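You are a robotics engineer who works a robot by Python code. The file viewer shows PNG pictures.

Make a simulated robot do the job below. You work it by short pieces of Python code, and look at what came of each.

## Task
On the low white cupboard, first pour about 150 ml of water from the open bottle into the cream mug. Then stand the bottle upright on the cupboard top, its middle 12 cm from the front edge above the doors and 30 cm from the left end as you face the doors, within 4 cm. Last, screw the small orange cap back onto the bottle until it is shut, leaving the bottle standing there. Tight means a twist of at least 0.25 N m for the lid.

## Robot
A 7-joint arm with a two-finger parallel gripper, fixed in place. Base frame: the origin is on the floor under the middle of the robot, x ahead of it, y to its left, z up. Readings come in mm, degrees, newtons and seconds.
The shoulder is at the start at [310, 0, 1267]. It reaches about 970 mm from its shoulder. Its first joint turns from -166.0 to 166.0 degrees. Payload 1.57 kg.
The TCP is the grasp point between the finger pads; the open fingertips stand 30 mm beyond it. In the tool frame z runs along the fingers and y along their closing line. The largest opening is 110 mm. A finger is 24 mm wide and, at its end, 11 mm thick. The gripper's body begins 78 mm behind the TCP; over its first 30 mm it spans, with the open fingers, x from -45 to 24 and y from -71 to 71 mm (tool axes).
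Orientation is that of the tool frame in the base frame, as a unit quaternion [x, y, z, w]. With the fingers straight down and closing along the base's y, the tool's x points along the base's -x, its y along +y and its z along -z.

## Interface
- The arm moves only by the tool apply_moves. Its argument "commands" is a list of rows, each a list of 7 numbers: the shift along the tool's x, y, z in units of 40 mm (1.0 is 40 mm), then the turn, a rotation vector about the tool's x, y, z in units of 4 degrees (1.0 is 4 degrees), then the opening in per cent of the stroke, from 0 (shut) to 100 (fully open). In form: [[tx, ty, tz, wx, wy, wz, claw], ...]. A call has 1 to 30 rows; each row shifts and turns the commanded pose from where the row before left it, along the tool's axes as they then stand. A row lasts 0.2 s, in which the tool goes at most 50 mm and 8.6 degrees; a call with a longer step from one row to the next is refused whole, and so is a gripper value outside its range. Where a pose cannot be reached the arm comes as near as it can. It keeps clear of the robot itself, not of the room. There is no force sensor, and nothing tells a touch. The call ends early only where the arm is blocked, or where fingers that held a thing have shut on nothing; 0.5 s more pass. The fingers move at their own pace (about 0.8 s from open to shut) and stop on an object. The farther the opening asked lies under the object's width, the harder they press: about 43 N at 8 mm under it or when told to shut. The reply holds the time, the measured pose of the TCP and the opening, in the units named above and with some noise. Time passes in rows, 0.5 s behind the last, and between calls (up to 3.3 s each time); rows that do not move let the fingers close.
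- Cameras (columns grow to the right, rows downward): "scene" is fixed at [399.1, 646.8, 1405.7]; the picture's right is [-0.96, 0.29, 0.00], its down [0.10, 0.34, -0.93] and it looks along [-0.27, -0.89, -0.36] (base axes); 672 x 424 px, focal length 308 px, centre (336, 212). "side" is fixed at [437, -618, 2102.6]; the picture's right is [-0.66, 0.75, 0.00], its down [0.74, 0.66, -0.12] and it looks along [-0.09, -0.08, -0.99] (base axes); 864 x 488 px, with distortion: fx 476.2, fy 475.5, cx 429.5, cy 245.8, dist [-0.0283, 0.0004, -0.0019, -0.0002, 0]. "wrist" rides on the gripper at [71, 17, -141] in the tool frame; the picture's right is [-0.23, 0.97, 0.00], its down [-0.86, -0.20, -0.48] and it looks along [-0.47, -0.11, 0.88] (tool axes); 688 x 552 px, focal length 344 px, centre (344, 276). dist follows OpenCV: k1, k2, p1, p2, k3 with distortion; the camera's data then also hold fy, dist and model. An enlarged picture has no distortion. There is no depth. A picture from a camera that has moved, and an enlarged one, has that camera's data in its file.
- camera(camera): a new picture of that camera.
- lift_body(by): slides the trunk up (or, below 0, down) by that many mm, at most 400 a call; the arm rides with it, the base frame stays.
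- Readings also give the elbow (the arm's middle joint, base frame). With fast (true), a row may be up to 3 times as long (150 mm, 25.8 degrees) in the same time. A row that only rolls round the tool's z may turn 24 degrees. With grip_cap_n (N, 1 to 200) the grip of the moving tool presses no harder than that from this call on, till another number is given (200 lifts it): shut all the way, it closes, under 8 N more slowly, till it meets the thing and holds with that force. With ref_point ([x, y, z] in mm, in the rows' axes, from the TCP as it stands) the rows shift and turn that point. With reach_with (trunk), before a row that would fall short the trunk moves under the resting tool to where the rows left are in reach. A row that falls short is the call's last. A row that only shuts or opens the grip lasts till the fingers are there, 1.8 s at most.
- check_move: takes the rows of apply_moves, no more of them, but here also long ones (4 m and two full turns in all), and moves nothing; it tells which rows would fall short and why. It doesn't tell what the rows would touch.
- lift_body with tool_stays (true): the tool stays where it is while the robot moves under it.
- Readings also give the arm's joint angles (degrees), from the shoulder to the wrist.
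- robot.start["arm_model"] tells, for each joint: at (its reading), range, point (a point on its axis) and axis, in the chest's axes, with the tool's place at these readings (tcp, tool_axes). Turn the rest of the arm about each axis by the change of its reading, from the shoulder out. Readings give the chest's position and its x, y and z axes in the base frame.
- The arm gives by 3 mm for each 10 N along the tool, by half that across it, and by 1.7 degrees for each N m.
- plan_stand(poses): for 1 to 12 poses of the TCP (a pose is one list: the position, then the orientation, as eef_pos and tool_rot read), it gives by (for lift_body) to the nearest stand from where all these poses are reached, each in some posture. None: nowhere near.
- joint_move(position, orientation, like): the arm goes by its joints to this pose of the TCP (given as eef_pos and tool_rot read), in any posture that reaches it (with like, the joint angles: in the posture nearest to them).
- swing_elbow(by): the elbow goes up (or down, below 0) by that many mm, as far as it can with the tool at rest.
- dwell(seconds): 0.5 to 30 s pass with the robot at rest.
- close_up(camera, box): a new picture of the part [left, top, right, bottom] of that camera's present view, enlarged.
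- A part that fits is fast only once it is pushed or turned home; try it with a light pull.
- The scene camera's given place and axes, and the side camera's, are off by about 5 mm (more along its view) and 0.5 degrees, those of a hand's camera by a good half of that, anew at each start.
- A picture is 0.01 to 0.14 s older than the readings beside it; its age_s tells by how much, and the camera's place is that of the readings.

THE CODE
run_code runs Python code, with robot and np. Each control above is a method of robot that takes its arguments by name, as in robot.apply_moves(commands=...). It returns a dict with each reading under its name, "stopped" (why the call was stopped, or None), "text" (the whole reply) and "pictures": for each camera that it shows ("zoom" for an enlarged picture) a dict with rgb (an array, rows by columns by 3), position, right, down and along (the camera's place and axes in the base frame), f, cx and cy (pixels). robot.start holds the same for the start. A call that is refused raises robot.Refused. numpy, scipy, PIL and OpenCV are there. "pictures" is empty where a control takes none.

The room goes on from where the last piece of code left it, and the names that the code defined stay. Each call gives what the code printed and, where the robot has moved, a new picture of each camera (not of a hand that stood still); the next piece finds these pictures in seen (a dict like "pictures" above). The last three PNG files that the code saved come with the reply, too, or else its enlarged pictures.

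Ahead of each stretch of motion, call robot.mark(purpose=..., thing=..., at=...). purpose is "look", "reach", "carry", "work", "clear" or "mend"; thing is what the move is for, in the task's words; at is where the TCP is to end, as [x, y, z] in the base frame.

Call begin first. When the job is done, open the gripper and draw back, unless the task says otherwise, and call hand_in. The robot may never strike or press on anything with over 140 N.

Request:
begin()

```text
The code runs in /workdir/runs/start0.
time_s: 0.0
eef_pos: [-66.3, -497.7, 1179.2]
tool_rot: [-0.001, 1.0, 0.001, 0.0]
opening: 110.4
joint angles: [94.7, 103.7, 85.3, 67.2, 79.1, 99.5, 16.6]
elbow: [242.7, -367.7, 1358.6]
trunk travel left (down, up): [-442.0, 168.0]
chest position: [309.7, -0.6, 1266.4]
chest axes: [[1.0, 0.0004, 0.0], [-0.0004, 1.0, 0.0009], [0.0, -0.0009, 1.0]]
at 0 s; pictures: scene, wrist, side
```

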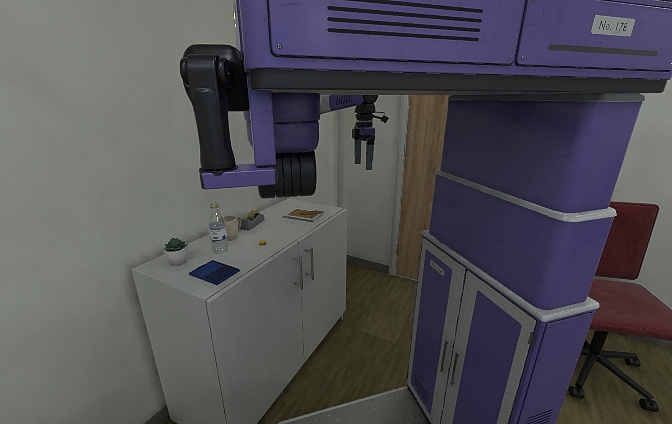

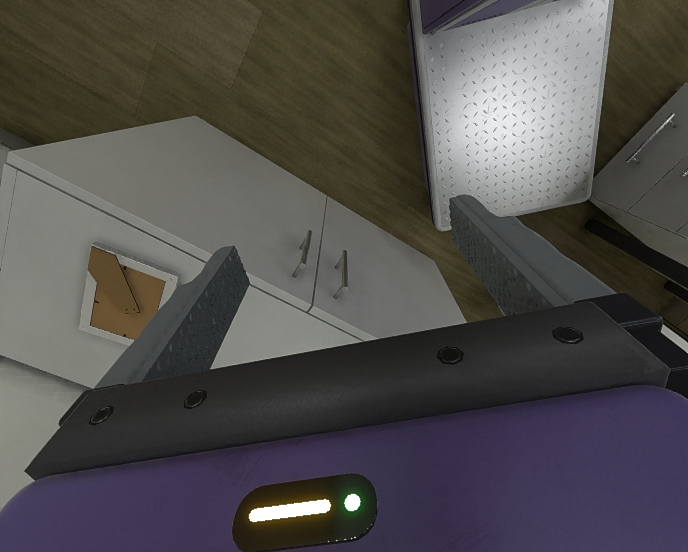

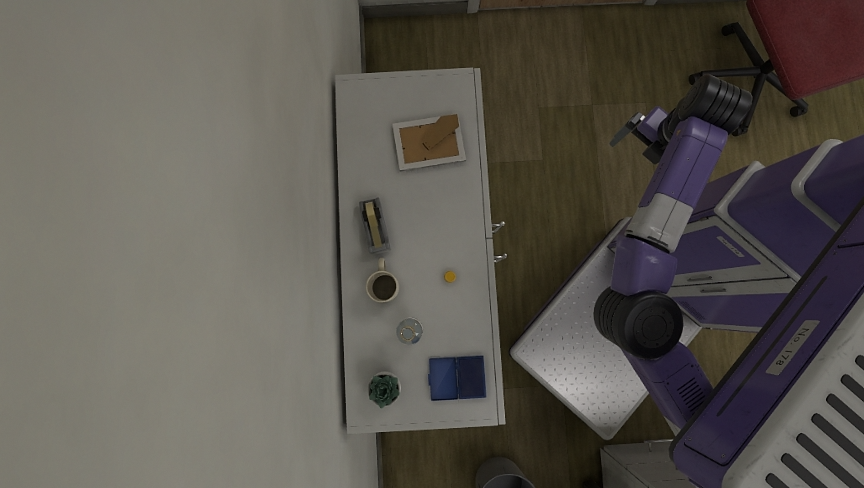

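```python
s=robot.start
for k,v in s.items():
    if k!='pictures': print(k,v)
for c,p in s['pictures'].items():
    print(c,{k:v for k,v in p.items() if k!='rgb'})
r=robot.close_up(camera='side',box=[340,240,500,360])
r2=robot.close_up(camera='scene',box=[170,185,290,275])
print({k:v for k,v in r['pictures']['zoom'].items() if k!='rgb'}, r['pictures']['zoom']['rgb'].shape)
print(r['text'])
```

```text
stopped None
text time_s: 0.0
eef_pos: [-66.3, -497.7, 1179.2]
tool_rot: [-0.001, 1.0, 0.001, 0.0]
opening: 110.4
joint angles: [94.7, 103.7, 85.3, 67.2, 79.1, 99.5, 16.6]
elbow: [242.7, -367.7, 1358.6]
trunk travel left (down, up): [-442.0, 168.0]
chest position: [309.7, -0.6, 1266.4]
chest axes: [[1.0, 0.0004, 0.0], [-0.0004, 1.0, 0.0009], [0.0, -0.0009, 1.0]]
time_s 0.0
eef_pos [-66.3, -497.7, 1179.2]
tool_rot [-0.001, 1.0, 0.001, 0.0]
opening 110.4
joint angles [94.7, 103.7, 85.3, 67.2, 79.1, 99.5, 16.6]
elbow [242.7, -367.7, 1358.6]
trunk travel left (down, up) [-442.0, 168.0]
chest position [309.7, -0.6, 1266.4]
chest axes [[1.0, 0.0004, 0.0], [-0.0004, 1.0, 0.0009], [0.0, -0.0009, 1.0]]
arm_model {'at': [94.67, 103.65, 85.27, 67.24, 79.06, 99.5, 16.61], 'range': [[-164.0, 164.0], [-84.0, 124.0], [-147.0, 147.0], [2.0, 147.0], [-164.0, 164.0], [-115.0, 115.0], [-172.0, 172.0]], 'point': [[0.0, 1.3, 100.8], [0.0, 1.2, 0.8], [-9.1, -109.7, 27.9], [-67.9, -364.5, 94.2], [-158.5, -430.4, 119.3], [-375.9, -495.3, 157.3], [-376.0, -495.3, 87.3]], 'axis': [[0.0, -0.0009, -1.0], [-0.9967, 0.0815, -0.0001], [-0.0792, -0.9683, 0.2369], [-0.1013, -0.2286, -0.9682], [-0.9451, -0.2818, 0.1654], [0.2858, -0.9583, 0.0004], [-0.0002, -0.0005, -1.0]], 'slides': [False, False, False, False, False, False, False], 'tcp': [-376.0, -495.4, -85.7], 'tool_axes': [[-1.0, 0.0001, 0.0002], [0.0001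, 1.0, -0.0005], [-0.0002, -0.0005, -1.0]]}
scene {'position': array([ 399.1,  646.8, 1405.7]), 'right': array([-0.9563,  0.2925,  0.    ]), 'down': array([ 0.1043,  0.3409, -0.9343]), 'along': array([-0.2733, -0.8934, -0.3565]), 'f': 307.9, 'cx': 336.0, 'cy': 212.0, 'age_s': 0.083}
wrist {'position': array([-138.1, -481.5, 1321.2]), 'right': array([0.2272, 0.9738, 0.0012]), 'down': array([ 0.8551, -0.2001,  0.4784]), 'along': array([ 0.4661, -0.1076, -0.8781]), 'f': 343.5, 'cx': 344.0, 'cy': 276.0, 'age_s': 0.067}
side {'position': array([ 437. , -618. , 2102.6]), 'right': array([-0.6626,  0.749 ,  0.    ]), 'down': array([ 0.7433,  0.6575, -0.1232]), 'along': array([-0.0923, -0.0816, -0.9924]), 'f': 476.2, 'cx': 429.5, 'cy': 245.8, 'fy': 475.5, 'dist': array([-0.0283,  0.0004, -0.0019, -0.0002,  0.    ]), 'model': 'radial', 'age_s': 0.095}
{'position': array([ 437. , -618. , 2102.6]), 'right': array([-0.6626,  0.749 ,  0.    ]), 'down': array([ 0.7433,  0.6575, -0.1232]), 'along': array([-0.0923, -0.0816, -0.9924]), 'f': 1919.6, 'cx': 470.2, 'cy': 23.3, 'age_s': 0.095} (486, 864, 3)
4.03 times; it has an f, cx and cy of its own
at 0 s; pictures: 002_zoom.png, 003_zoom.png
```

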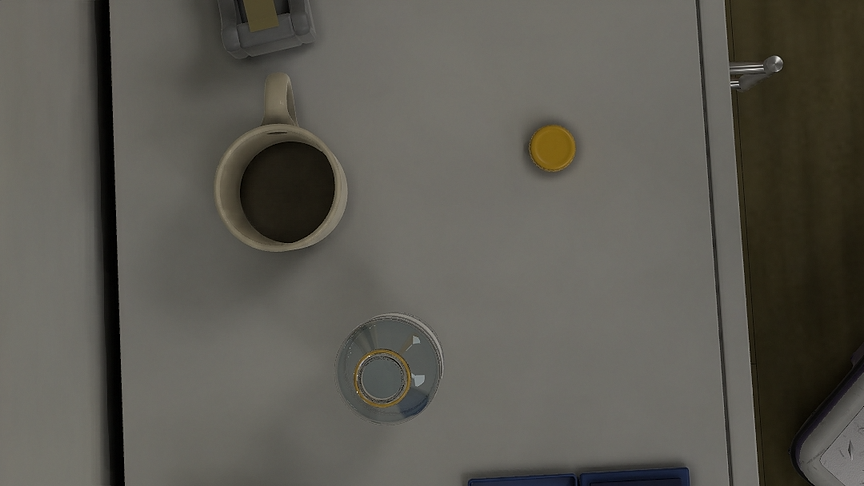

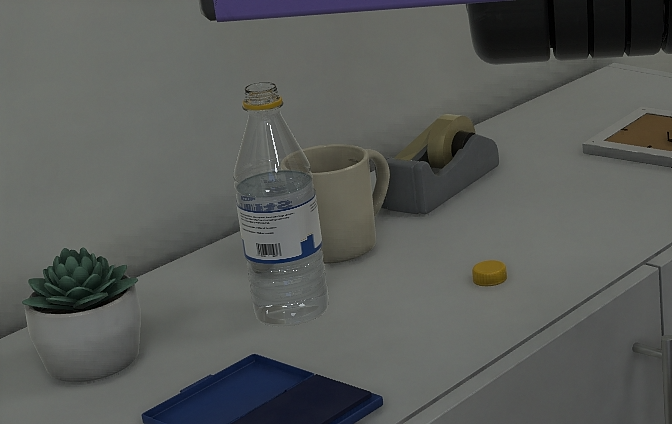

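```python
import cv2
from PIL import Image
from scipy.spatial.transform import Rotation as Rot
def ray(p,u,v):
    if 'dist' in p and p['dist'] is not None:
        K=np.array([[p['f'],0,p['cx']],[0,p.get('fy',p['f']),p['cy']],[0,0,1]])
        x,y=cv2.undistortPoints(np.array([[[u,v]]],float),K,np.array(p['dist']))[0,0]
    else:
        x=(u-p['cx'])/p['f']; y=(v-p['cy'])/p.get('fy',p['f'])
    d=np.array(p['along'])+x*np.array(p['right'])+y*np.array(p['down'])
    return np.array(p['position'],float),d/np.linalg.norm(d)
def onz(p,u,v,z):
    o,d=ray(p,u,v); return o+d*(z-o[2])/d[2]
def tri(*rs):
    A=np.zeros((3,3));b=np.zeros(3)
    for o,d in rs:
        M=np.eye(3)-np.outer(d,d);A+=M;b+=M@o
    x=np.linalg.solve(A,b)
    return x,[round(float(np.linalg.norm(np.cross(x-o,d))),1) for o,d in rs]
def proj(p,X):
    X=np.atleast_2d(X)-p['position']
    x=X@p['right']/(X@p['along']);y=X@p['down']/(X@p['along'])
    if 'dist' in p:
        k1,k2,p1,p2,k3=p['dist'];r2=x*x+y*y;s=1+k1*r2+k2*r2*r2
        x,y=x*s+2*p1*x*y+p2*(r2+2*x*x),y*s+p1*(r2+2*y*y)+2*p2*x*y
    return np.c_[p['cx']+p['f']*x,p['cy']+p.get('fy',p['f'])*y]
def zoom(cam,box,name=None,gain=1.0,sc=1):
    p=robot.close_up(camera=cam,box=[int(b) for b in box])['pictures']['zoom']
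    if name:
        im=np.clip(p['rgb'].astype(float)*gain,0,255).astype(np.uint8)
        if sc!=1: im=cv2.resize(im,None,fx=sc,fy=sc,interpolation=cv2.INTER_CUBIC)
        Image.fromarray(im).save(name)
    return p
np.set_printoptions(precision=1,suppress=True)
zs0=r['pictures']['zoom'];zc0=r2['pictures']['zoom']
za=zoom('side',[355,262,465,348],'a.png',1.6)
zb=zoom('scene',[185,196,275,260],'b.png',1.6,2)
print(za['f'],za['cx'],za['cy'],zb['f'],zb['cx'],zb['cy'])
```

```text
2678.5 541.7 -91.5 2039.6 1038.2 106.0
at 0 s; pictures: a.png, b.png
```

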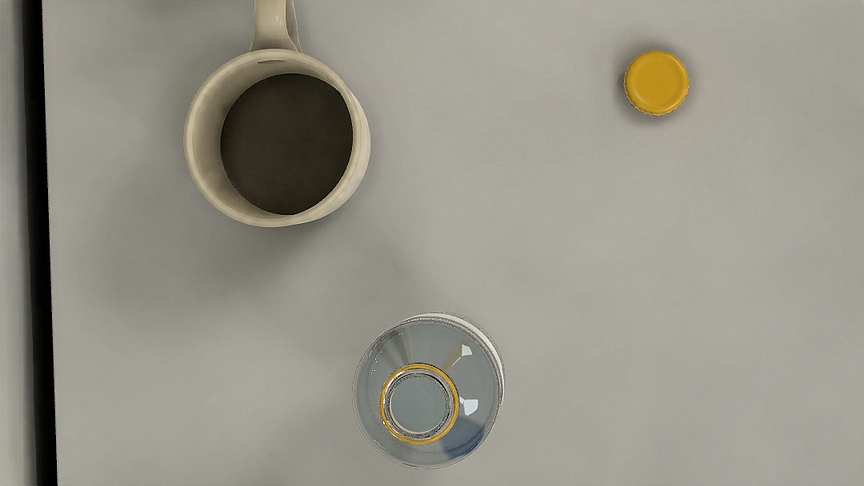

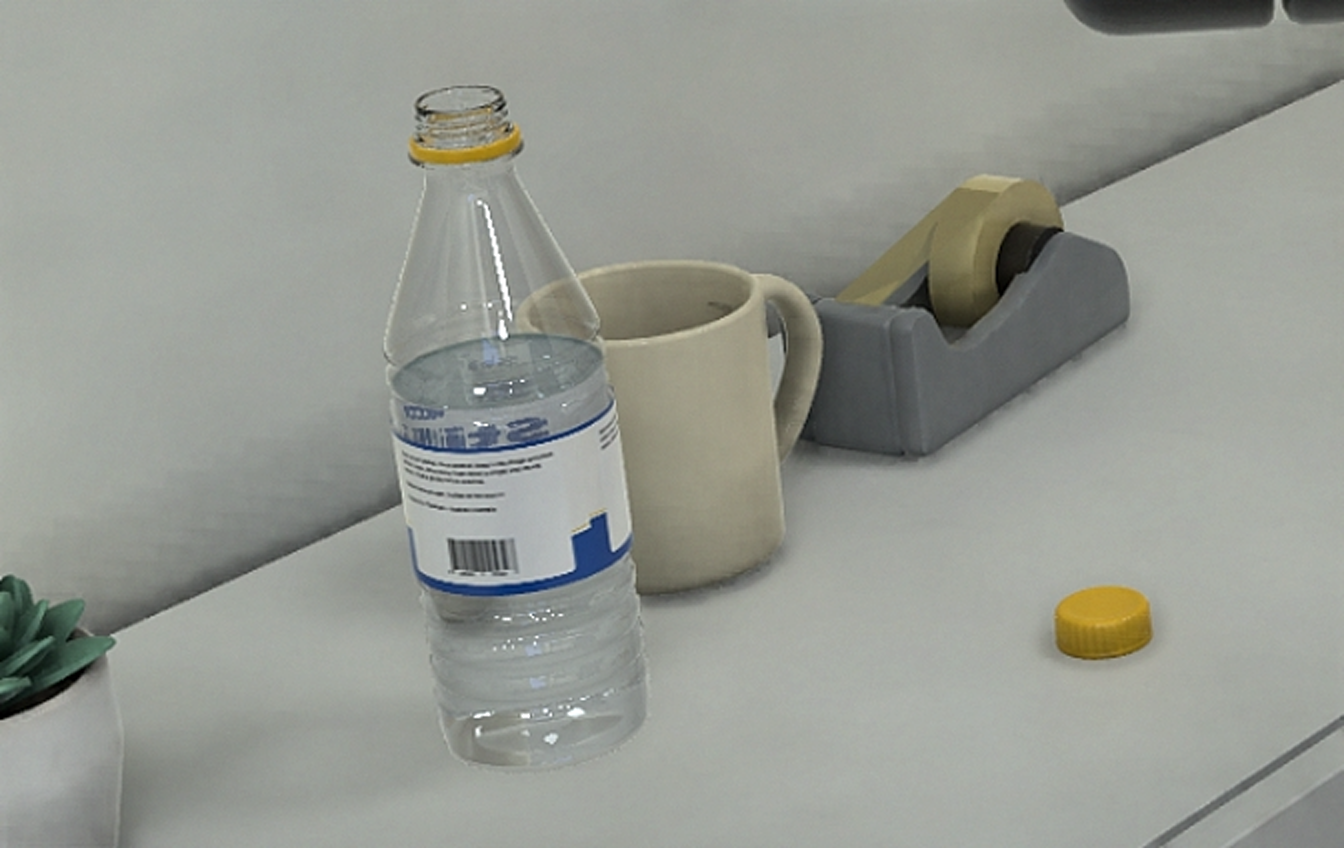

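```python
S=s['pictures']['side'];C=s['pictures']['scene'];W0=s['pictures']['wrist']
print('mouth',tri(ray(za,418,404),ray(zb,461/2,102/2)))
print('ring',tri(ray(za,419.5,403.5),ray(zb,465/2,143/2)))
print('cap top',tri(ray(za,657,82),ray(zb,1102/2,606/2)))
print('mug rim',tri(ray(za,273,138),ray(zb,642/2,303/2)))
z1=zoom('side',[325,385,415,445],'c1.png',1.5)
z2=zoom('side',[435,385,525,445],'c2.png',1.5)
z3=zoom('scene',[120,245,230,315],'c3.png',1.5)
```

```text
mouth (array([ 522.8, -611.8,  996.1]), [3.1, 3.1])
ring (array([ 523.2, -611.4,  983.1]), [3.2, 3.2])
cap top (array([ 346.7, -626.9,  794.4]), [4.8, 4.8])
mug rim (array([ 487. , -740.6,  876.1]), [3.7, 3.7])
at 0 s; pictures: c1.png, c2.png, c3.png
```

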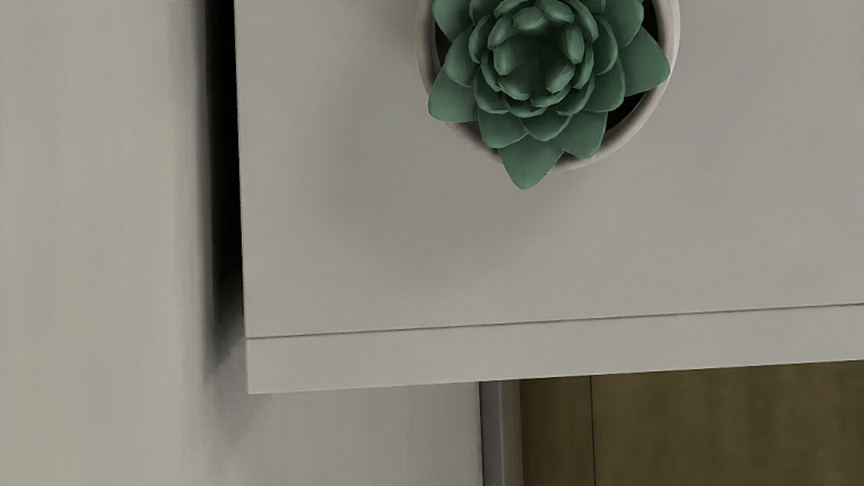

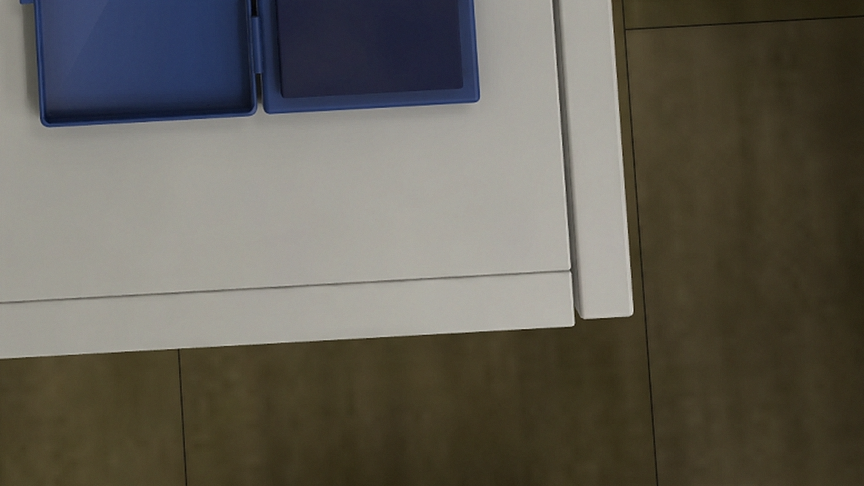

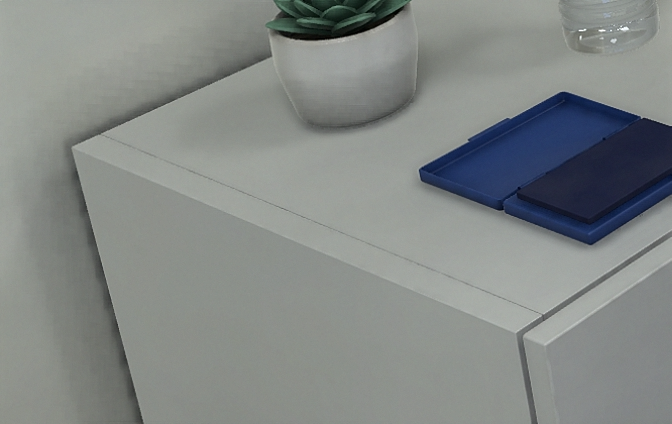

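```python
print('BL',tri(ray(z1,248,393),ray(z3,72,147)))
print('FL',tri(ray(z2,575,326),ray(z3,517,334)))
print('door FL',tri(ray(z2,633,315),ray(z3,545,346)))
z4=zoom('side',[385,55,505,180],'c1.png',1.5)
z5=zoom('scene',[275,190,355,240],'c2.png',1.5)
z6=zoom('wrist',[0,130,260,360],'c3.png',1.5)
```

```text
BL (array([ 844.1, -555. ,  783. ]), [2.7, 2.7])
FL (array([ 559.1, -267. ,  786. ]), [2.6, 2.6])
door FL (array([ 544.1, -254.3,  784.3]), [3.0, 3.0])
at 0 s; pictures: c1.png, c2.png, c3.png
```

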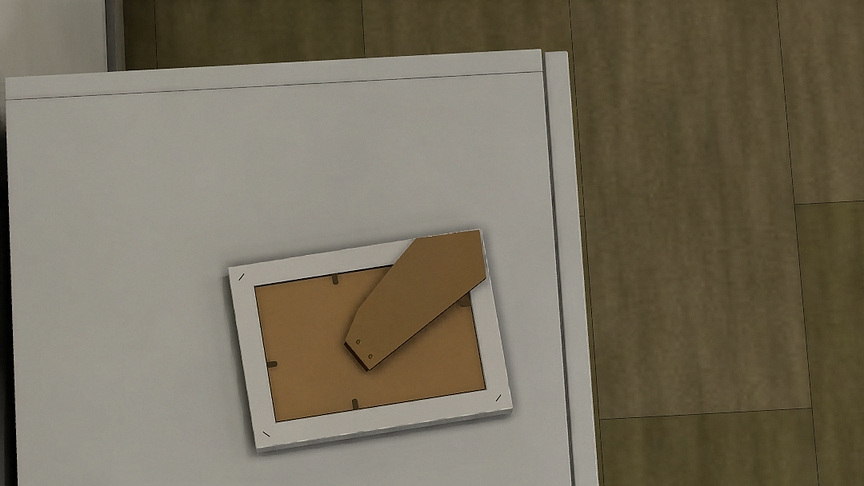

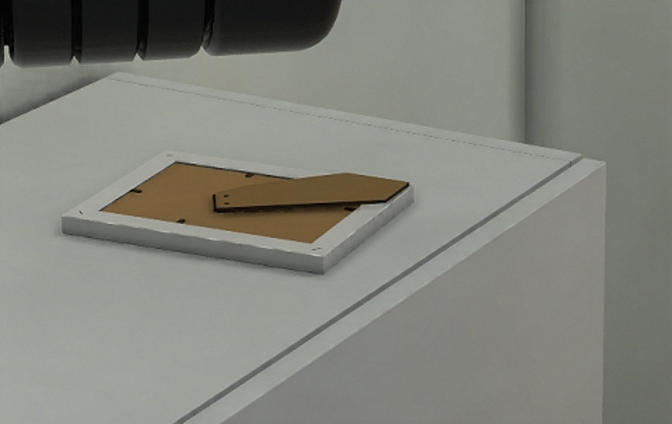

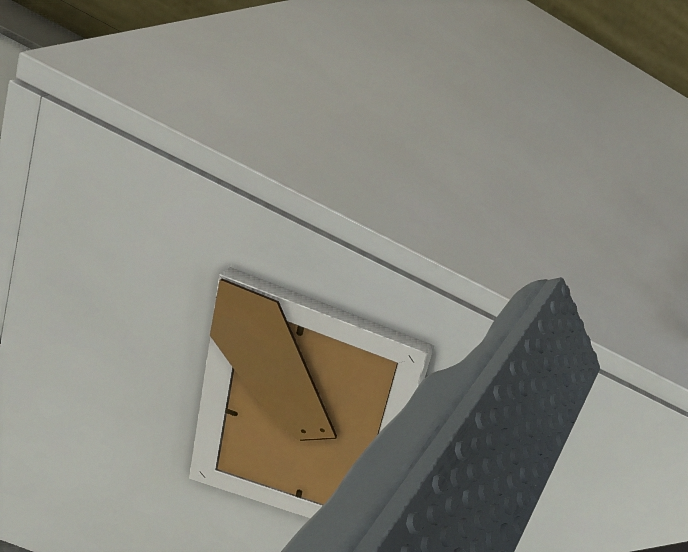

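```python
print('BR',tri(ray(z4,6,77),ray(z5,118,72)))
print('FR',tri(ray(z4,541,49),ray(z5,583,155)),tri(ray(z4,541,49),ray(z6,9,80)),tri(ray(z5,583,155),ray(z6,9,80)))
print('door FR',tri(ray(z4,567,51),ray(z5,606,162)),tri(ray(z4,567,51),ray(z6,20,52)))
for n,p,u,v in [('BL',z1,248,393),('FL',z2,575,326),('BR',z4,6,77),('FR',z4,541,49)]:
    print(n,onz(p,u,v,784))
FL=onz(z2,575,326,784);FR=onz(z4,541,49,784);BL=onz(z1,248,393,784);BR=onz(z4,6,77,784)
print(np.linalg.norm(FL-FR),np.linalg.norm(BL-BR),np.linalg.norm(FL-BL),np.linalg.norm(FR-BR))
eu=(FR-FL)/np.linalg.norm(FR-FL);ev=np.cross([0,0,1],eu)
print(eu*1000,ev*1000,np.degrees(np.arctan2(ev[1],ev[0])))
def uv(X): return np.array([(X-FL)@eu,(X-FL)@ev,X[2]-784])
def XY(u,v,z=784): 
    X=FL+u*eu+v*ev; X[2]=z; return X
for n,X in [('bottle',[522.8,-611.8,996]),('cap',[346.7,-626.9,794]),('mug',[487,-740.6,876])]:
    print(n,uv(np.array(X)))
for n,u,v,z in [('pad1',429,358,790),('pad2',484,355,790),('pad3',487,398,790),('plant',384,390,880),('tape1',368,254,830),('tape2',390,250,830),('tape3',380,196,830),('frame',466,160,790),('frame',399,170,790)]:
    print(n,uv(onz(S,u,v,z)))
print('target',XY(300,110))
print('mug outer D',np.linalg.norm(onz(za,184,138,878)-onz(za,362,138,878)),'inner',np.linalg.norm(onz(za,193,138,878)-onz(za,352,138,878)))
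print('cap D',np.linalg.norm(onz(za,624,82,796)-onz(za,689,82,796)))
print('bottle D',np.linalg.norm(onz(za,353,393,920)-onz(za,503,393,920)))
print('ring D',np.linalg.norm(onz(za,380,403,983)-onz(za,459,403,983)))
```

```text
BR (array([  124.7, -1273.6,   772.5]), [8.4, 8.4])
FR (array([-160. , -982.7,  776.4]), [8.6, 8.6]) (array([-155.5, -973.9,  811.9]), [2.5, 2.5]) (array([ -162.3, -1024.3,   759.6]), [3.5, 3.5])
door FR (array([-172.1, -967.2,  775.4]), [8.8, 8.8]) (array([-168. , -958.9,  809.7]), [2.4, 2.4])
BL [ 841.1 -555.6  784. ]
FL [ 556.7 -266.8  784. ]
BR [  118.9 -1268.2   784. ]
FR [-165.9 -980.1  784. ]
1015.3330860325813 1014.5643963117406 405.2848294935725 405.05385350234786
[-711.7 -702.5    0. ] [ 702.5 -711.7    0. ] -45.370420543826825
bottle [266.5 221.7 212. ]
cap [402.4 108.7  10. ]
mug [382.5 288.2  92. ]
pad1 [188.7 175.    6. ]
pad2 [188.4  25.8   6. ]
pad3 [74.4 25.3  6. ]
plant [125.8 291.1  96. ]
tape1 [476.4 323.4  46. ]
tape2 [484.1 263.9  46. ]
tape3 [633.9 284.5  46. ]
frame [734.6  39.8   6. ]
frame [715.7 231.3   6. ]
target [ 420.5 -555.8  784. ]
mug outer D 81.14267757437838 inner 72.48138052992215
cap D 31.696248860425104
bottle D 65.27018925077292
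ring D 32.5296130519219
at 0 s; pictures: none, as the robot has not moved
```

```python
g1=zoom('side',[595,95,685,165],'c1.png',2.0,2)
g2=zoom('scene',[335,105,405,175],'c2.png',2.0,2)
P0=np.array(s['eef_pos']);R0=Rot.from_quat(s['tool_rot']).as_matrix()
for y in (-66,-55,55,66):
    X=P0+R0@np.array([0,y,30]); print(y,proj(g1,X)*2,proj(g2,X)*2,proj(W0,X))
```

```text
-66 [[428.  626.7]] [[520.9 661.1]] [[230.7 268.2]]
-55 [[484.8 672.9]] [[532.3 667. ]] [[249.1 264.2]]
55 [[1057.8 1139.8]] [[656.  731.7]] [[446.8 221.3]]
66 [[1115.6 1187. ]] [[669.6 738.8]] [[468.1 216.7]]
at 0 s; pictures: c1.png, c2.png
```

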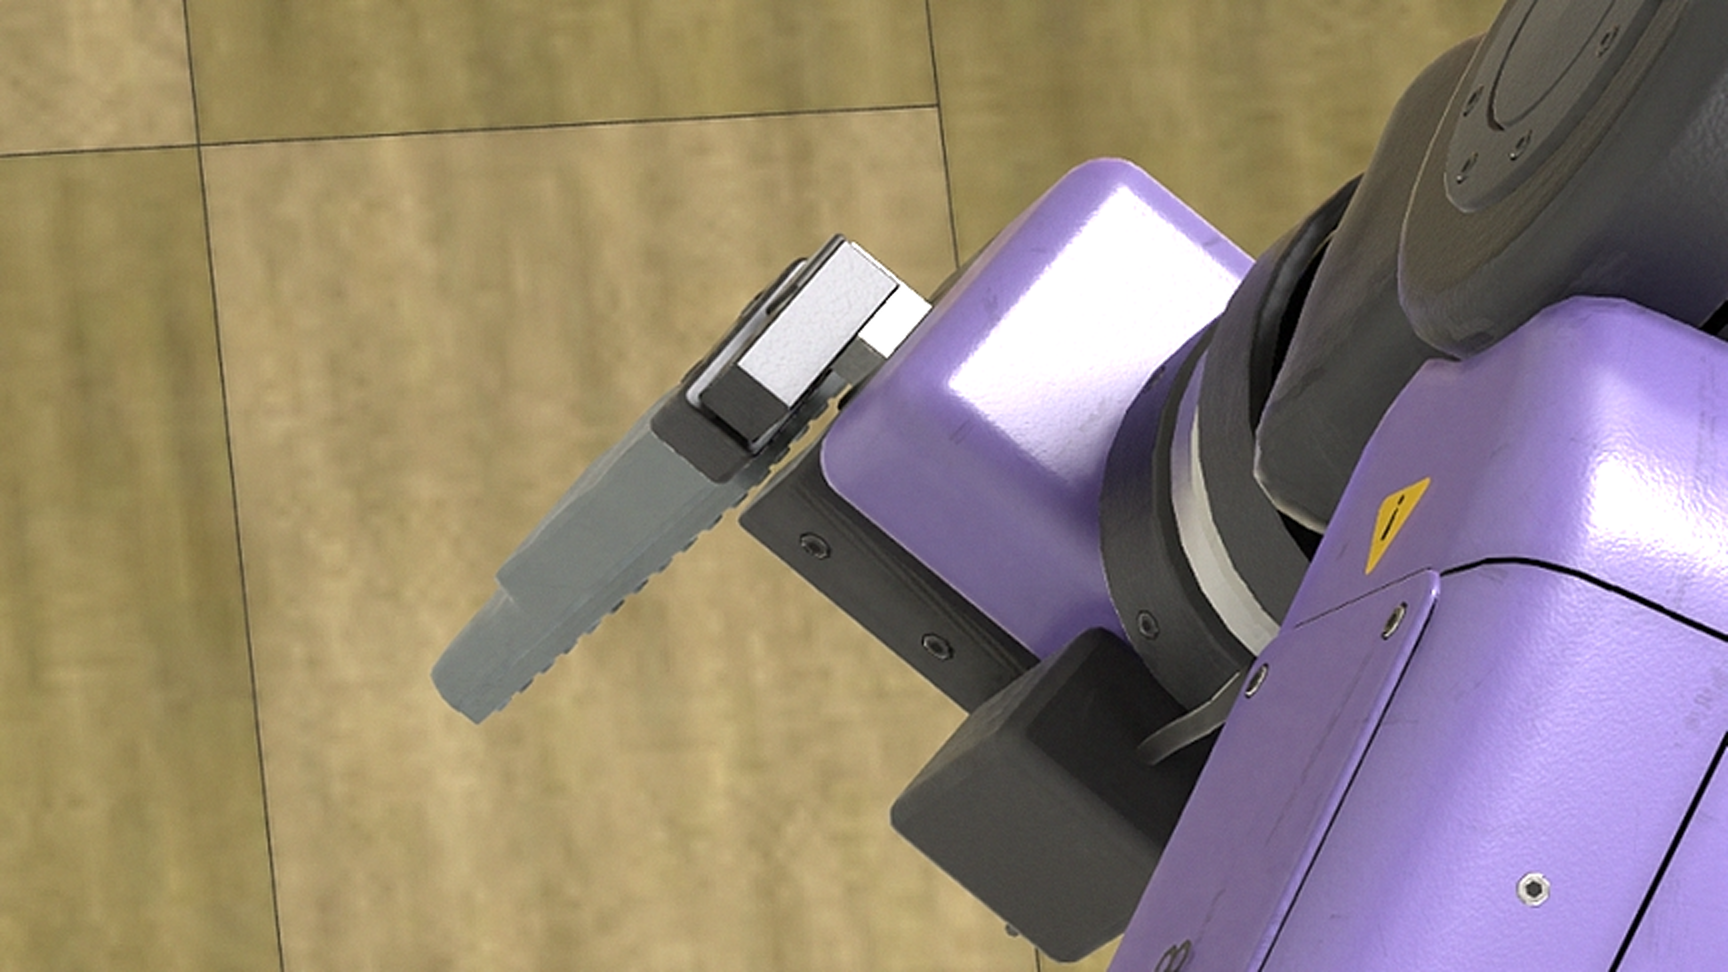

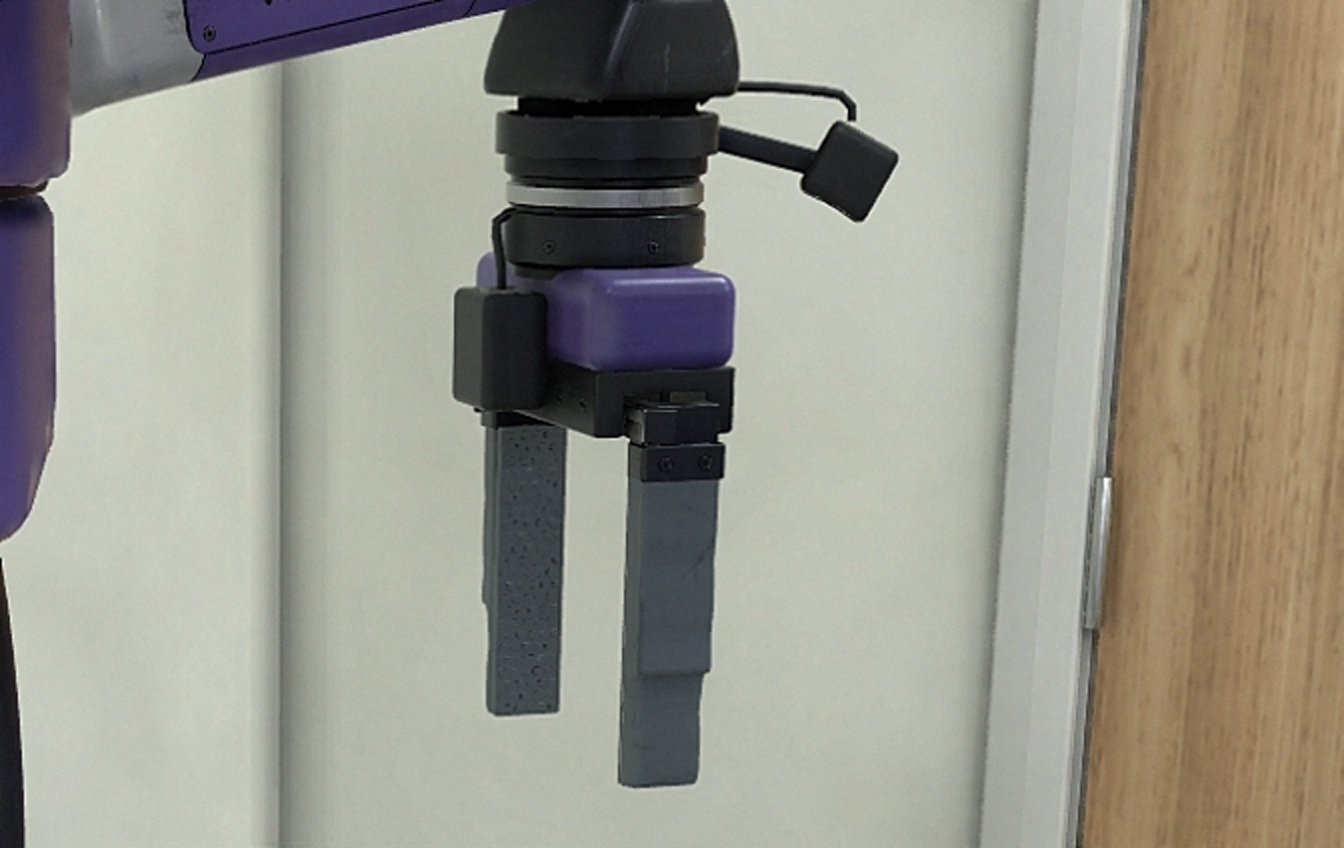

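```python
g3=zoom('wrist',[190,225,290,305],'c1.png',1.8,1)
g4=zoom('wrist',[415,175,515,255],'c2.png',1.8,1)
for y in (-55,55):
  for x in (-12,12):
    X=P0+R0@np.array([x,y,30]); print(x,y,proj(g3 if y<0 else g4,X))
h1=zoom('wrist',[270,215,380,320]);h2=zoom('side',[455,205,545,275]);h3=zoom('scene',[275,235,335,295])
im=np.zeros((552+486,688+672,3),np.uint8);im[:552,:688]=h1['rgb'];im[:424,688:]=h3['rgb'];im[552:,:864]=h2['rgb']
Image.fromarray(np.clip(im*1.6,0,255).astype(np.uint8)).save('c3.png')
```

```text
-12 -55 [[457.7 395.2]]
12 -55 [[352.  138.2]]
-12 55 [[232.5 461. ]]
12 55 [[204.2 168.3]]
at 0 s; pictures: c1.png, c2.png, c3.png
```

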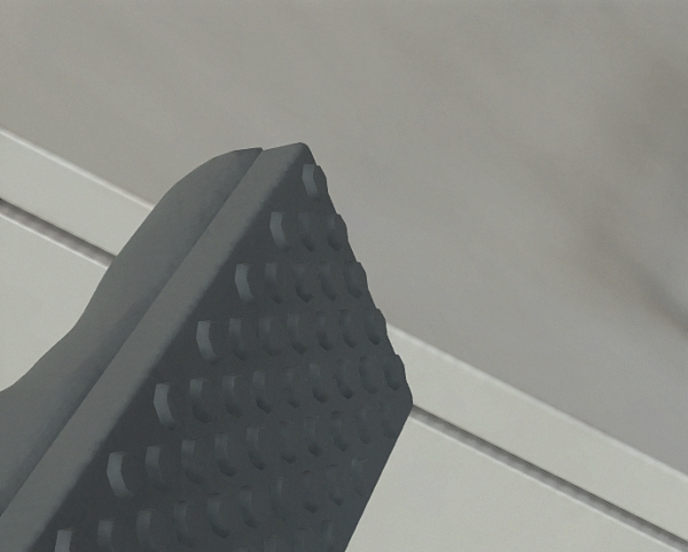

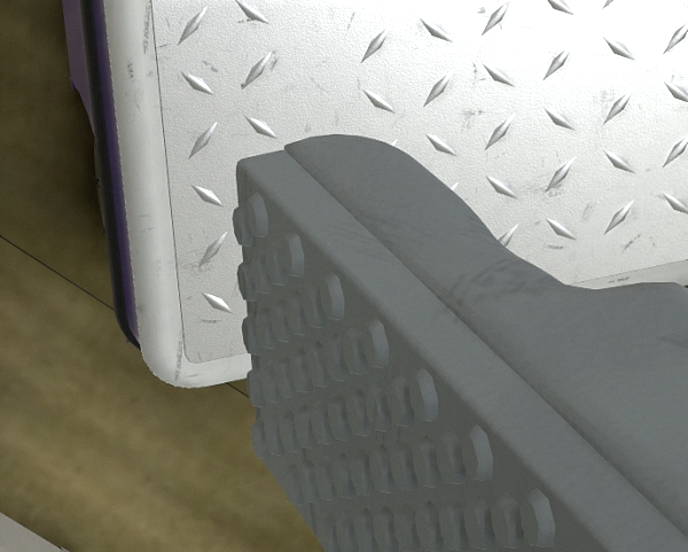

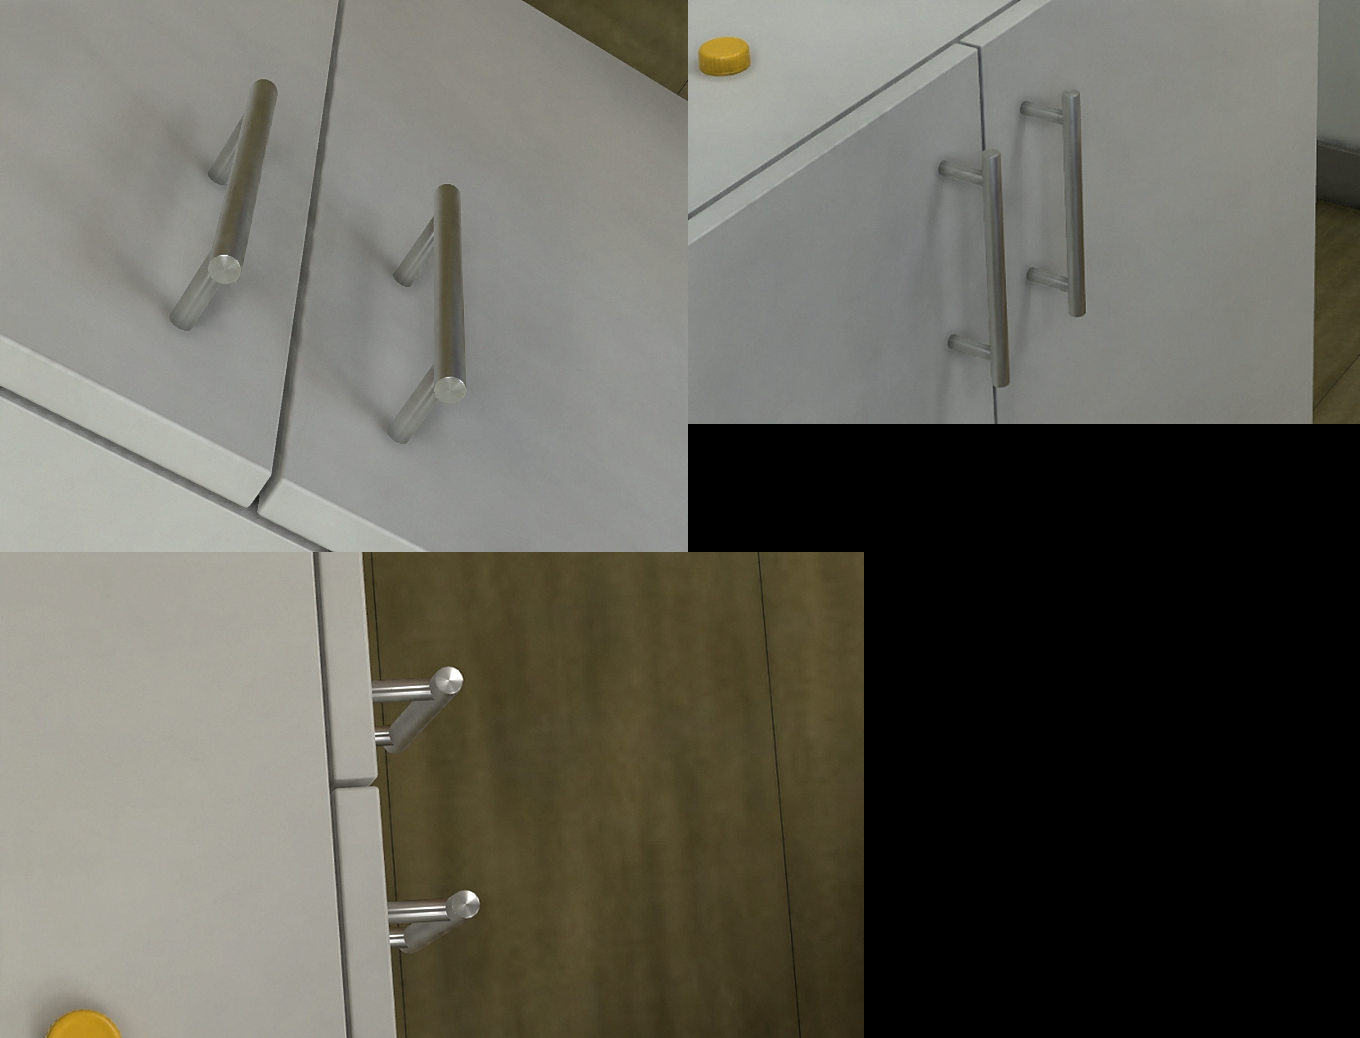

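```python
from scipy.optimize import least_squares
CAMI={'scene':0,'side':1,'wrist':2}
def corr(p,cam,x=None):
    x=(XC if x is None else x)[6*CAMI[cam]:6*CAMI[cam]+6]
    M=np.c_[p['right'],p['down'],p['along']]
    U,_,Vt=np.linalg.svd(M);M=U@Vt
    q=dict(p);M2=M@Rot.from_rotvec(np.radians(x[:3])).as_matrix()
    q['position']=p['position']+M@x[3:];q['right'],q['down'],q['along']=M2.T
    return q
OBS=[] # name, cam, pic, u, v, sigma px
def ob(n,cam,p,u,v,sg=1.5): OBS.append((n,cam,{k:w for k,w in p.items() if k!='rgb'},u,v,sg))
ob('mouth','side',za,418,404);ob('mouth','scene',zb,461/2,102/2)
ob('cap','side',za,657,82);ob('cap','scene',zb,1102/2,606/2)
ob('mug','side',za,273,138);ob('mug','scene',zb,642/2,303/2)
ob('BL','side',z1,248,393);ob('BL','scene',z3,72,147)
ob('FL','side',z2,575,326);ob('FL','scene',z3,517,334)
ob('dFL','side',z2,633,315);ob('dFL','scene',z3,545,346)
ob('BR','side',z4,6,77);ob('BR','scene',z5,118,72,2.5)
ob('FR','side',z4,541,49);ob('FR','scene',z5,583,155);ob('FR','wrist',z6,9,80)
ob('dFR','side',z4,567,51);ob('dFR','scene',z5,606,162);ob('dFR','wrist',z6,20,52)
ob('hR','side',h2,449,680-552);ob('hR','scene',h3,1071-688,93);ob('hR','wrist',h1,224.5,269)
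ob('hL','side',h2,466,904-552);ob('hL','scene',h3,991-688,153);ob('hL','wrist',h1,450,390)
ob('dm','side',h2,379,786-552);ob('dm','scene',h3,976-688,48);ob('dm','wrist',h1,280,476)
ob('fr1','side',z4,512,409);ob('fr1','scene',z5,323,257);ob('fr1','wrist',z6,428,351)
KN=[] # cam,pic,u,v,sigma,poseid,toolpoint,padsign
POSES={0:(P0,R0)}
def kn(cam,p,u,v,sg,pid,t,ps=0): KN.append((cam,{k:w for k,w in p.items() if k!='rgb'},u,v,sg,pid,np.array(t,float),ps))
kn('scene',g2,527.5/2,714/2,1.5,0,[0,-55,30],-1)
kn('scene',g2,662/2,786/2,1.5,0,[0,66,30],0)
kn('side',g1,480/2,724/2,2.5,0,[-12,-55,30],-1)
WT=[]
def wt(p,u,v,sg,P,R,t,ps): WT.append(({k:w for k,w in p.items() if k!='rgb'},u,v,sg,np.array(t,float),ps))
wt(g3,304,140,5,P0,R0,[12,-55,30],-1);wt(g3,414,400,5,P0,R0,[-12,-55,30],-1);wt(g4,237,158,5,P0,R0,[12,55,30],1)
# nominal wrist camera in tool frame
MW=R0.T@np.c_[W0['right'],W0['down'],W0['along']]; TW=R0.T@(W0['position']-P0); print(TW,MW.T*1000)
for p in (g3,g4,h1,z6): print(p['position'],p['along']*1000)
LEVEL=[['BL','FL','BR','FR'],['dFL','dFR','dm'],['hR','hL']]
def BA(verbose=True):
    global XC,PT,PAD
    names=sorted({o[0] for o in OBS});pids=sorted(POSES)
    X0=[tri(*[ray(o[2],o[3],o[4]) for o in OBS if o[0]==n])[0] for n in names]
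    x0=np.r_[np.zeros(18),2.,np.zeros(3*len(pids)),np.ravel(X0)]
    def f(x,pr=False):
        dp=dict(zip(pids,x[19:19+3*len(pids)].reshape(-1,3)))
        pts=dict(zip(names,x[19+3*len(pids):].reshape(-1,3)))
        res=list(x[:18]/np.array([.4,.4,.4,4,4,7]*2+[.25,.25,.25,2,2,3.5]))+[(x[18]-2)/1.]+list(x[19:19+3*len(pids)]/0.8)
        for n,cam,p,u,v,sg in OBS:
            e=proj(corr(p,cam,x),pts[n])[0]-[u,v];res+=list(e/sg)
            if pr and np.abs(e/sg).max()>1.2:print(n,cam,e)
        for cam,p,u,v,sg,pid,t,ps in KN:
            P,R=POSES[pid];e=proj(corr(p,cam,x),P+dp[pid]+R@(t+[0,ps*x[18],0]))[0]-[u,v];res+=list(e/sg)
            if pr:print('kn',cam,pid,t,e)
        for p,u,v,sg,t,ps in WT:
            q=dict(p);q['position']=TW;q['right'],q['down'],q['along']=MW.T
            e=proj(corr(q,'wrist',x),t+[0,ps*x[18],0])[0]-[u,v];res+=list(e/sg)
            if pr:print('wt',t,e)
        for L in LEVEL:
            z=np.array([pts[n][2] for n in L]);res+=list((z-z.mean())/0.5)
        return np.array(res) if not pr else pts
    so=least_squares(f,x0,loss='soft_l1',f_scale=2);XC=so.x[:18];PAD=so.x[18]
    PT=f(so.x,True)
    sd=np.sqrt(np.diag(np.linalg.inv(so.jac.T@so.jac)))
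    with np.printoptions(precision=2): print(XC.reshape(3,6),PAD,so.cost)
    for i,n in enumerate(names): print(n,PT[n],sd[19+3*len(pids)+3*i:][:3])
BA()
```

```text
[  71.8   16.6 -142. ] [[-229.1  973.3    0.7]
 [-854.7 -200.9 -478.8]
 [-465.9 -110.3  877.9]]
[-138.1 -481.5 1321.2] [ 466.1 -107.6 -878.1]
[-138.1 -481.5 1321.2] [ 466.1 -107.6 -878.1]
[-138.1 -481.5 1321.2] [ 466.1 -107.6 -878.1]
[-138.1 -481.5 1321.2] [ 466.1 -107.6 -878.1]
dm scene [1.9 1. ]
kn scene 0 [  0. -55.  30.] [-0.6 -0.5]
kn scene 0 [ 0. 66. 30.] [1.2 0.2]
kn side 0 [-12. -55.  30.] [-1.4  0.8]
wt [ 12. -55.  30.] [0.2 0.5]
wt [-12. -55.  30.] [0.8 3.2]
wt [12. 55. 30.] [-0.8 -3.9]
[[ 0.57  0.02 -0.11  1.3  -2.49 -3.03]
 [-0.   -0.21 -0.29 -2.7   1.4  -1.42]
 [-0.17  0.22 -0.02  0.02 -0.84  4.6 ]] 1.6182705255688246 8.212349282737996
BL [ 843.4 -557.8  795.6] [4.  2.4 2.4]
BR [  130.5 -1269.2   795.6] [2.3 4.3 2.4]
FL [ 559.3 -272.9  795.5] [2.9 2.1 2.3]
FR [-153.7 -984.9  795.6] [1.7 3.  2.4]
cap [ 348.5 -631.2  808.8] [2.  1.8 2.5]
dFL [ 544.1 -260.3  793.8] [2.8 2.1 2.2]
dFR [-166.1 -969.5  793.9] [1.7 2.9 2.2]
dm [ 190.4 -613.2  794. ] [1.5 1.5 2.2]
fr1 [  73.4 -814.9  808.3] [1.4 2.1 2.4]
hL [ 195.2 -553.8  750.3] [1.6 1.5 2.4]
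hR [ 128.8 -620.   750.3] [1.4 1.5 2.4]
mouth [ 523.9 -615.1 1009.8] [2.5 1.7 1.9]
mug [ 488.6 -742.8  891.8] [2.5 2.1 2.4]
at 0 s; pictures: none, as the robot has not moved
```

```python
ZT=PT['FL'][2];FL=PT['FL'].copy();eu=PT['FR']-FL;eu[2]=0;eu/=np.linalg.norm(eu);ev=np.cross([0,0,1],eu);ez=np.array([0,0,1.])
def uv(X): X=np.array(X,float);return np.array([(X-FL)@eu,(X-FL)@ev,X[2]-ZT])
def XY(u,v,h=0): X=FL+u*eu+v*ev; X[2]=ZT+h; return X
def avgzoom(cam,box,n=6):
    ps=[robot.close_up(camera=cam,box=[int(b) for b in box])['pictures']['zoom'] for _ in range(n)]
    p=dict(ps[0]);p['rgb']=np.mean([q['rgb'] for q in ps],0)
    for k in ('position','right','down','along'): p[k]=np.mean([q[k] for q in ps],0)
    return p
zb2=avgzoom('scene',[175,199,265,257],6)
B0=PT['mouth'].copy();B0[2]=ZT
def rect(p,O,a,b,ra,rb,k=5):
    A,Bb=np.meshgrid(np.arange(ra[0],ra[1],1/k),np.arange(rb[1],rb[0],-1/k))
    X=O+A[...,None]*a+Bb[...,None]*b
    U=proj(p,X.reshape(-1,3)).reshape(*A.shape,2).astype(np.float32)
    return cv2.remap(p['rgb'].astype(np.float32),U[...,0],U[...,1],cv2.INTER_CUBIC)
q=corr(zb2,'scene');dv=B0-q['position'];dv[2]=0;DH=np.linalg.norm(dv);dv/=DH;sv=np.cross(dv,ez)
im=np.clip((rect(q,B0,sv,ez,(-60,60),(-25,230))-20)*2.2,0,255).astype(np.uint8)
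for h in range(-20,230,10):
    y=int((230-h)*5);cv2.line(im,(0,y),(60,y),(255,0,0),1);cv2.putText(im,str(h),(62,y+4),0,0.45,(255,0,0),1)
for a in range(-50,60,10):
    x=int((a+60)*5);cv2.line(im,(x,0),(x,20),(255,0,0),1)
Image.fromarray(im).save('a.png')
print(DH,q['position'][2]-ZT)
qb=corr(zb,'scene')
for u,v in [(416,104),(409,150),(426,175),(415,230),(398,290),(385,345),(389,365),(386,385),(392,440),(405,520),(417,580),(425,640),(432,690),(443,745),(505,98),(521,138),(514,165),(545,222),(578,280),(600,325),(602,340),(607,360),(617,410),(632,545),(640,610),(648,680),(646,720)]:
    o,d=ray(qb,u/2,v/2);t=((B0-o)[:2]@d[:2])/(d[:2]@d[:2]);X=o+t*d;print(round((X-B0)@sv,1),round(X[2]-ZT,1),end=' | ')
```

```text
1270.3745188077014 613.5663909608165
-12.7 215.3 | -16.5 201.1 | -12.8 192.6 | -18.2 175.5 | -25.5 157.0 | -31.4 139.9 | -31.2 133.2 | -32.9 126.9 | -33.6 108.5 | -33.4 81.4 | -32.6 60.6 | -32.9 39.8 | -33.1 22.3 | -32.4 2.6 | 12.5 214.0 | 15.4 200.7 | 12.4 192.4 | 19.0 172.8 | 26.2 152.7 | 30.8 137.0 | 30.8 131.9 | 31.5 125.0 | 32.5 107.9 | 31.6 61.2 | 31.4 38.3 | 31.0 13.3 | 28.8 -0.7 |
at 0 s; pictures: a.png
```

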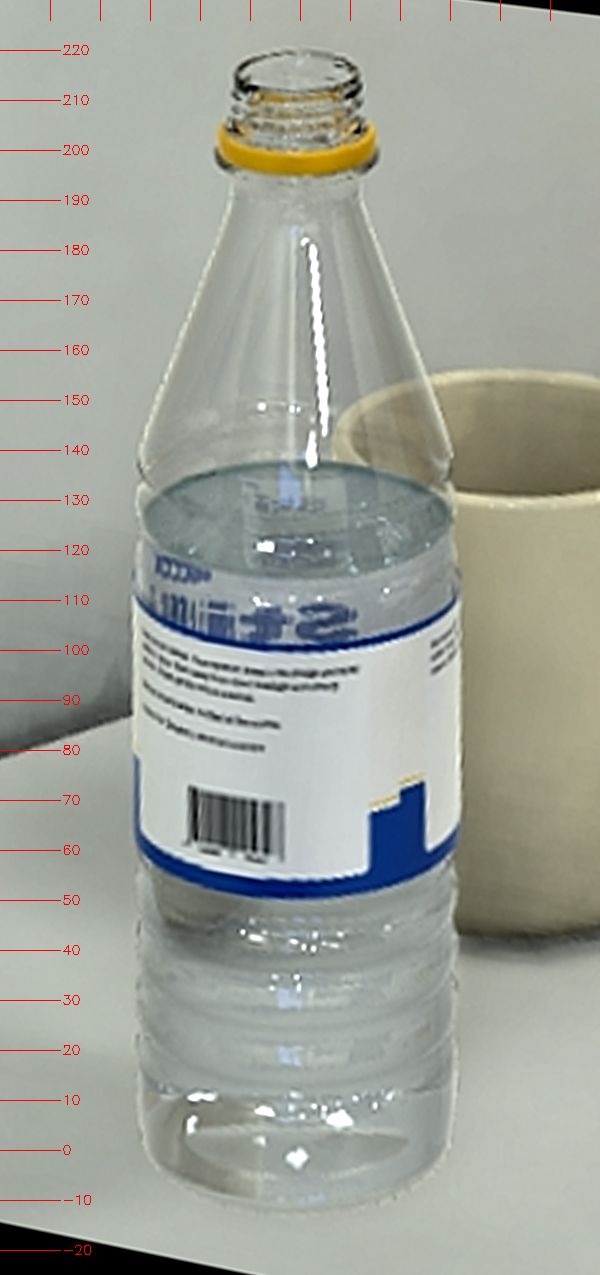

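```python
PH=np.array([1.5,6,128,138,192,214.]);PR=np.array([28,31,31,30,11.3,10.8])
hs=np.arange(1.5,214,0.25)+0.125;rs=np.interp(hs,PH,PR)
def vol_plane(th,c,rs=rs):
    # water where h*cos - x*sin < c  (x toward the low side)
    t=np.radians(max(th,1e-3));x0=(hs*np.cos(t)-c)/np.sin(t);a=np.clip(x0/rs,-1,1)
    return np.sum(rs**2*(np.arccos(a)-a*np.sqrt(1-a*a)))*0.25/1000
def vmax(th,head=0): t=np.radians(th);return vol_plane(th,214*np.cos(t)-PR[-1]*np.sin(t)+head)
V0=vol_plane(0,126.2);print(V0,vmax(0))
print([(t,round(V0-vmax(t))) for t in range(70,92)])
AM=s['arm_model'];AT=np.array(AM['at']);RG=np.array(AM['range']);AP=np.array(AM['point']);AX=np.array(AM['axis'])
CH=np.array(s['chest position']);CA=np.array(s['chest axes']).T
def fk(q,ch=None):
    ch=CH if ch is None else np.array(ch)
    R=np.eye(3);t=np.zeros(3);pts=[]
    for i in range(7):
        pts.append(ch+CA@(R@AP[i]+t))
        Ri=Rot.from_rotvec(AX[i]/np.linalg.norm(AX[i])*np.radians(q[i]-AT[i])).as_matrix()
        t=t+R@(AP[i]-Ri@AP[i]);R=R@Ri
    return ch+CA@(R@np.array(AM['tcp'])+t),CA@R@np.array(AM['tool_axes']).T,np.array(pts)
def ik(P,R,q0,ch=None,w=0.02):
    def f(q):
        p,r_,_=fk(q,ch);return np.r_[p-P,np.degrees(Rot.from_matrix(r_@R.T).as_rotvec())*5,(q-q0)*w]
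    so=least_squares(f,np.clip(q0,RG[:,0]+.01,RG[:,1]-.01),bounds=(RG[:,0],RG[:,1]));return so.x,np.linalg.norm(so.fun[:6])
def hd(a): return np.cos(np.radians(a))*eu+np.sin(np.radians(a))*ev
def Rside(a,pitch=0):
    z=hd(a)*np.cos(np.radians(pitch))-ez*np.sin(np.radians(pitch));y=np.cross(z,ez);y/=np.linalg.norm(y);return np.c_[np.cross(y,z),y,z]
def rows_of(P,R,poses):
    out=[]
    for P2,R2,g in poses:
        out.append([*map(float,R.T@(P2-P)/40),*map(float,np.degrees(Rot.from_matrix(R.T@R2).as_rotvec())/4),float(g)]);P,R=P2,R2
    return out
for n in ('mouth','mug','cap'):print(n,uv(PT[n]))
print(uv(P0),uv(CH))
for a in (65,90,120):
    Rg=Rside(a,10);Pg=B0+ez*90
    c=robot.check_move(commands=rows_of(P0,R0,[(Pg-Rg[:,2]*130+ez*20,Rg,100),(Pg,Rg,100)]));print(a,c)
```

```text
375.3566721278215 495.59227906317506
[(70, -85), (71, -80), (72, -74), (73, -67), (74, -60), (75, -51), (76, -41), (77, -29), (78, -16), (79, 1), (80, 19), (81, 40), (82, 61), (83, 84), (84, 107), (85, 130), (86, 153), (87, 176), (88, 199), (89, 222), (90, 244), (91, 265)]
mouth [266.9 217.1 214.3]
mug [382.1 282.6  96.2]
cap [402.3 104.5  13.2]
[ 601.5 -283.   383.7] [ -15.8 -369.1  470.9]
65 {'stopped': None, 'text': 'would fall short: row 1, 2 (row 1: joint 5 at its end (1 is at the shoulder); short by 223.0 mm and 48.0 degrees; another posture of the arm reaches the last pose; with reach_with the robot looks for a place from which the rows are in reach)', 'would fall short': 'row 1, 2 (row 1: joint 5 at its end (1 is at the shoulder); short by 223.0 mm and 48.0 degrees; another posture of the arm reaches the last pose; with reach_with the robot looks for a place from which the rows are in reach)', 'pictures': {}}
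90 {'stopped': None, 'text': 'would fall short: row 2 (row 2: joint 3, 5 at its end (1 is at the shoulder); short by 24.0 mm and 1.0 degrees; another posture of the arm reaches the last pose; with reach_with the robot looks for a place from which the rows are in reach)', 'would fall short': 'row 2 (row 2: joint 3, 5 at its end (1 is at the shoulder); short by 24.0 mm and 1.0 degrees; another posture of the arm reaches the last pose; with reach_with the robot looks for a place from which the rows are in reach)', 'pictures': {}}
120 {'stopped': None, 'text': 'every row is in reach', 'every row is in reach': '', 'pictures': {}}
at 0 s; pictures: scene, wrist, side
```

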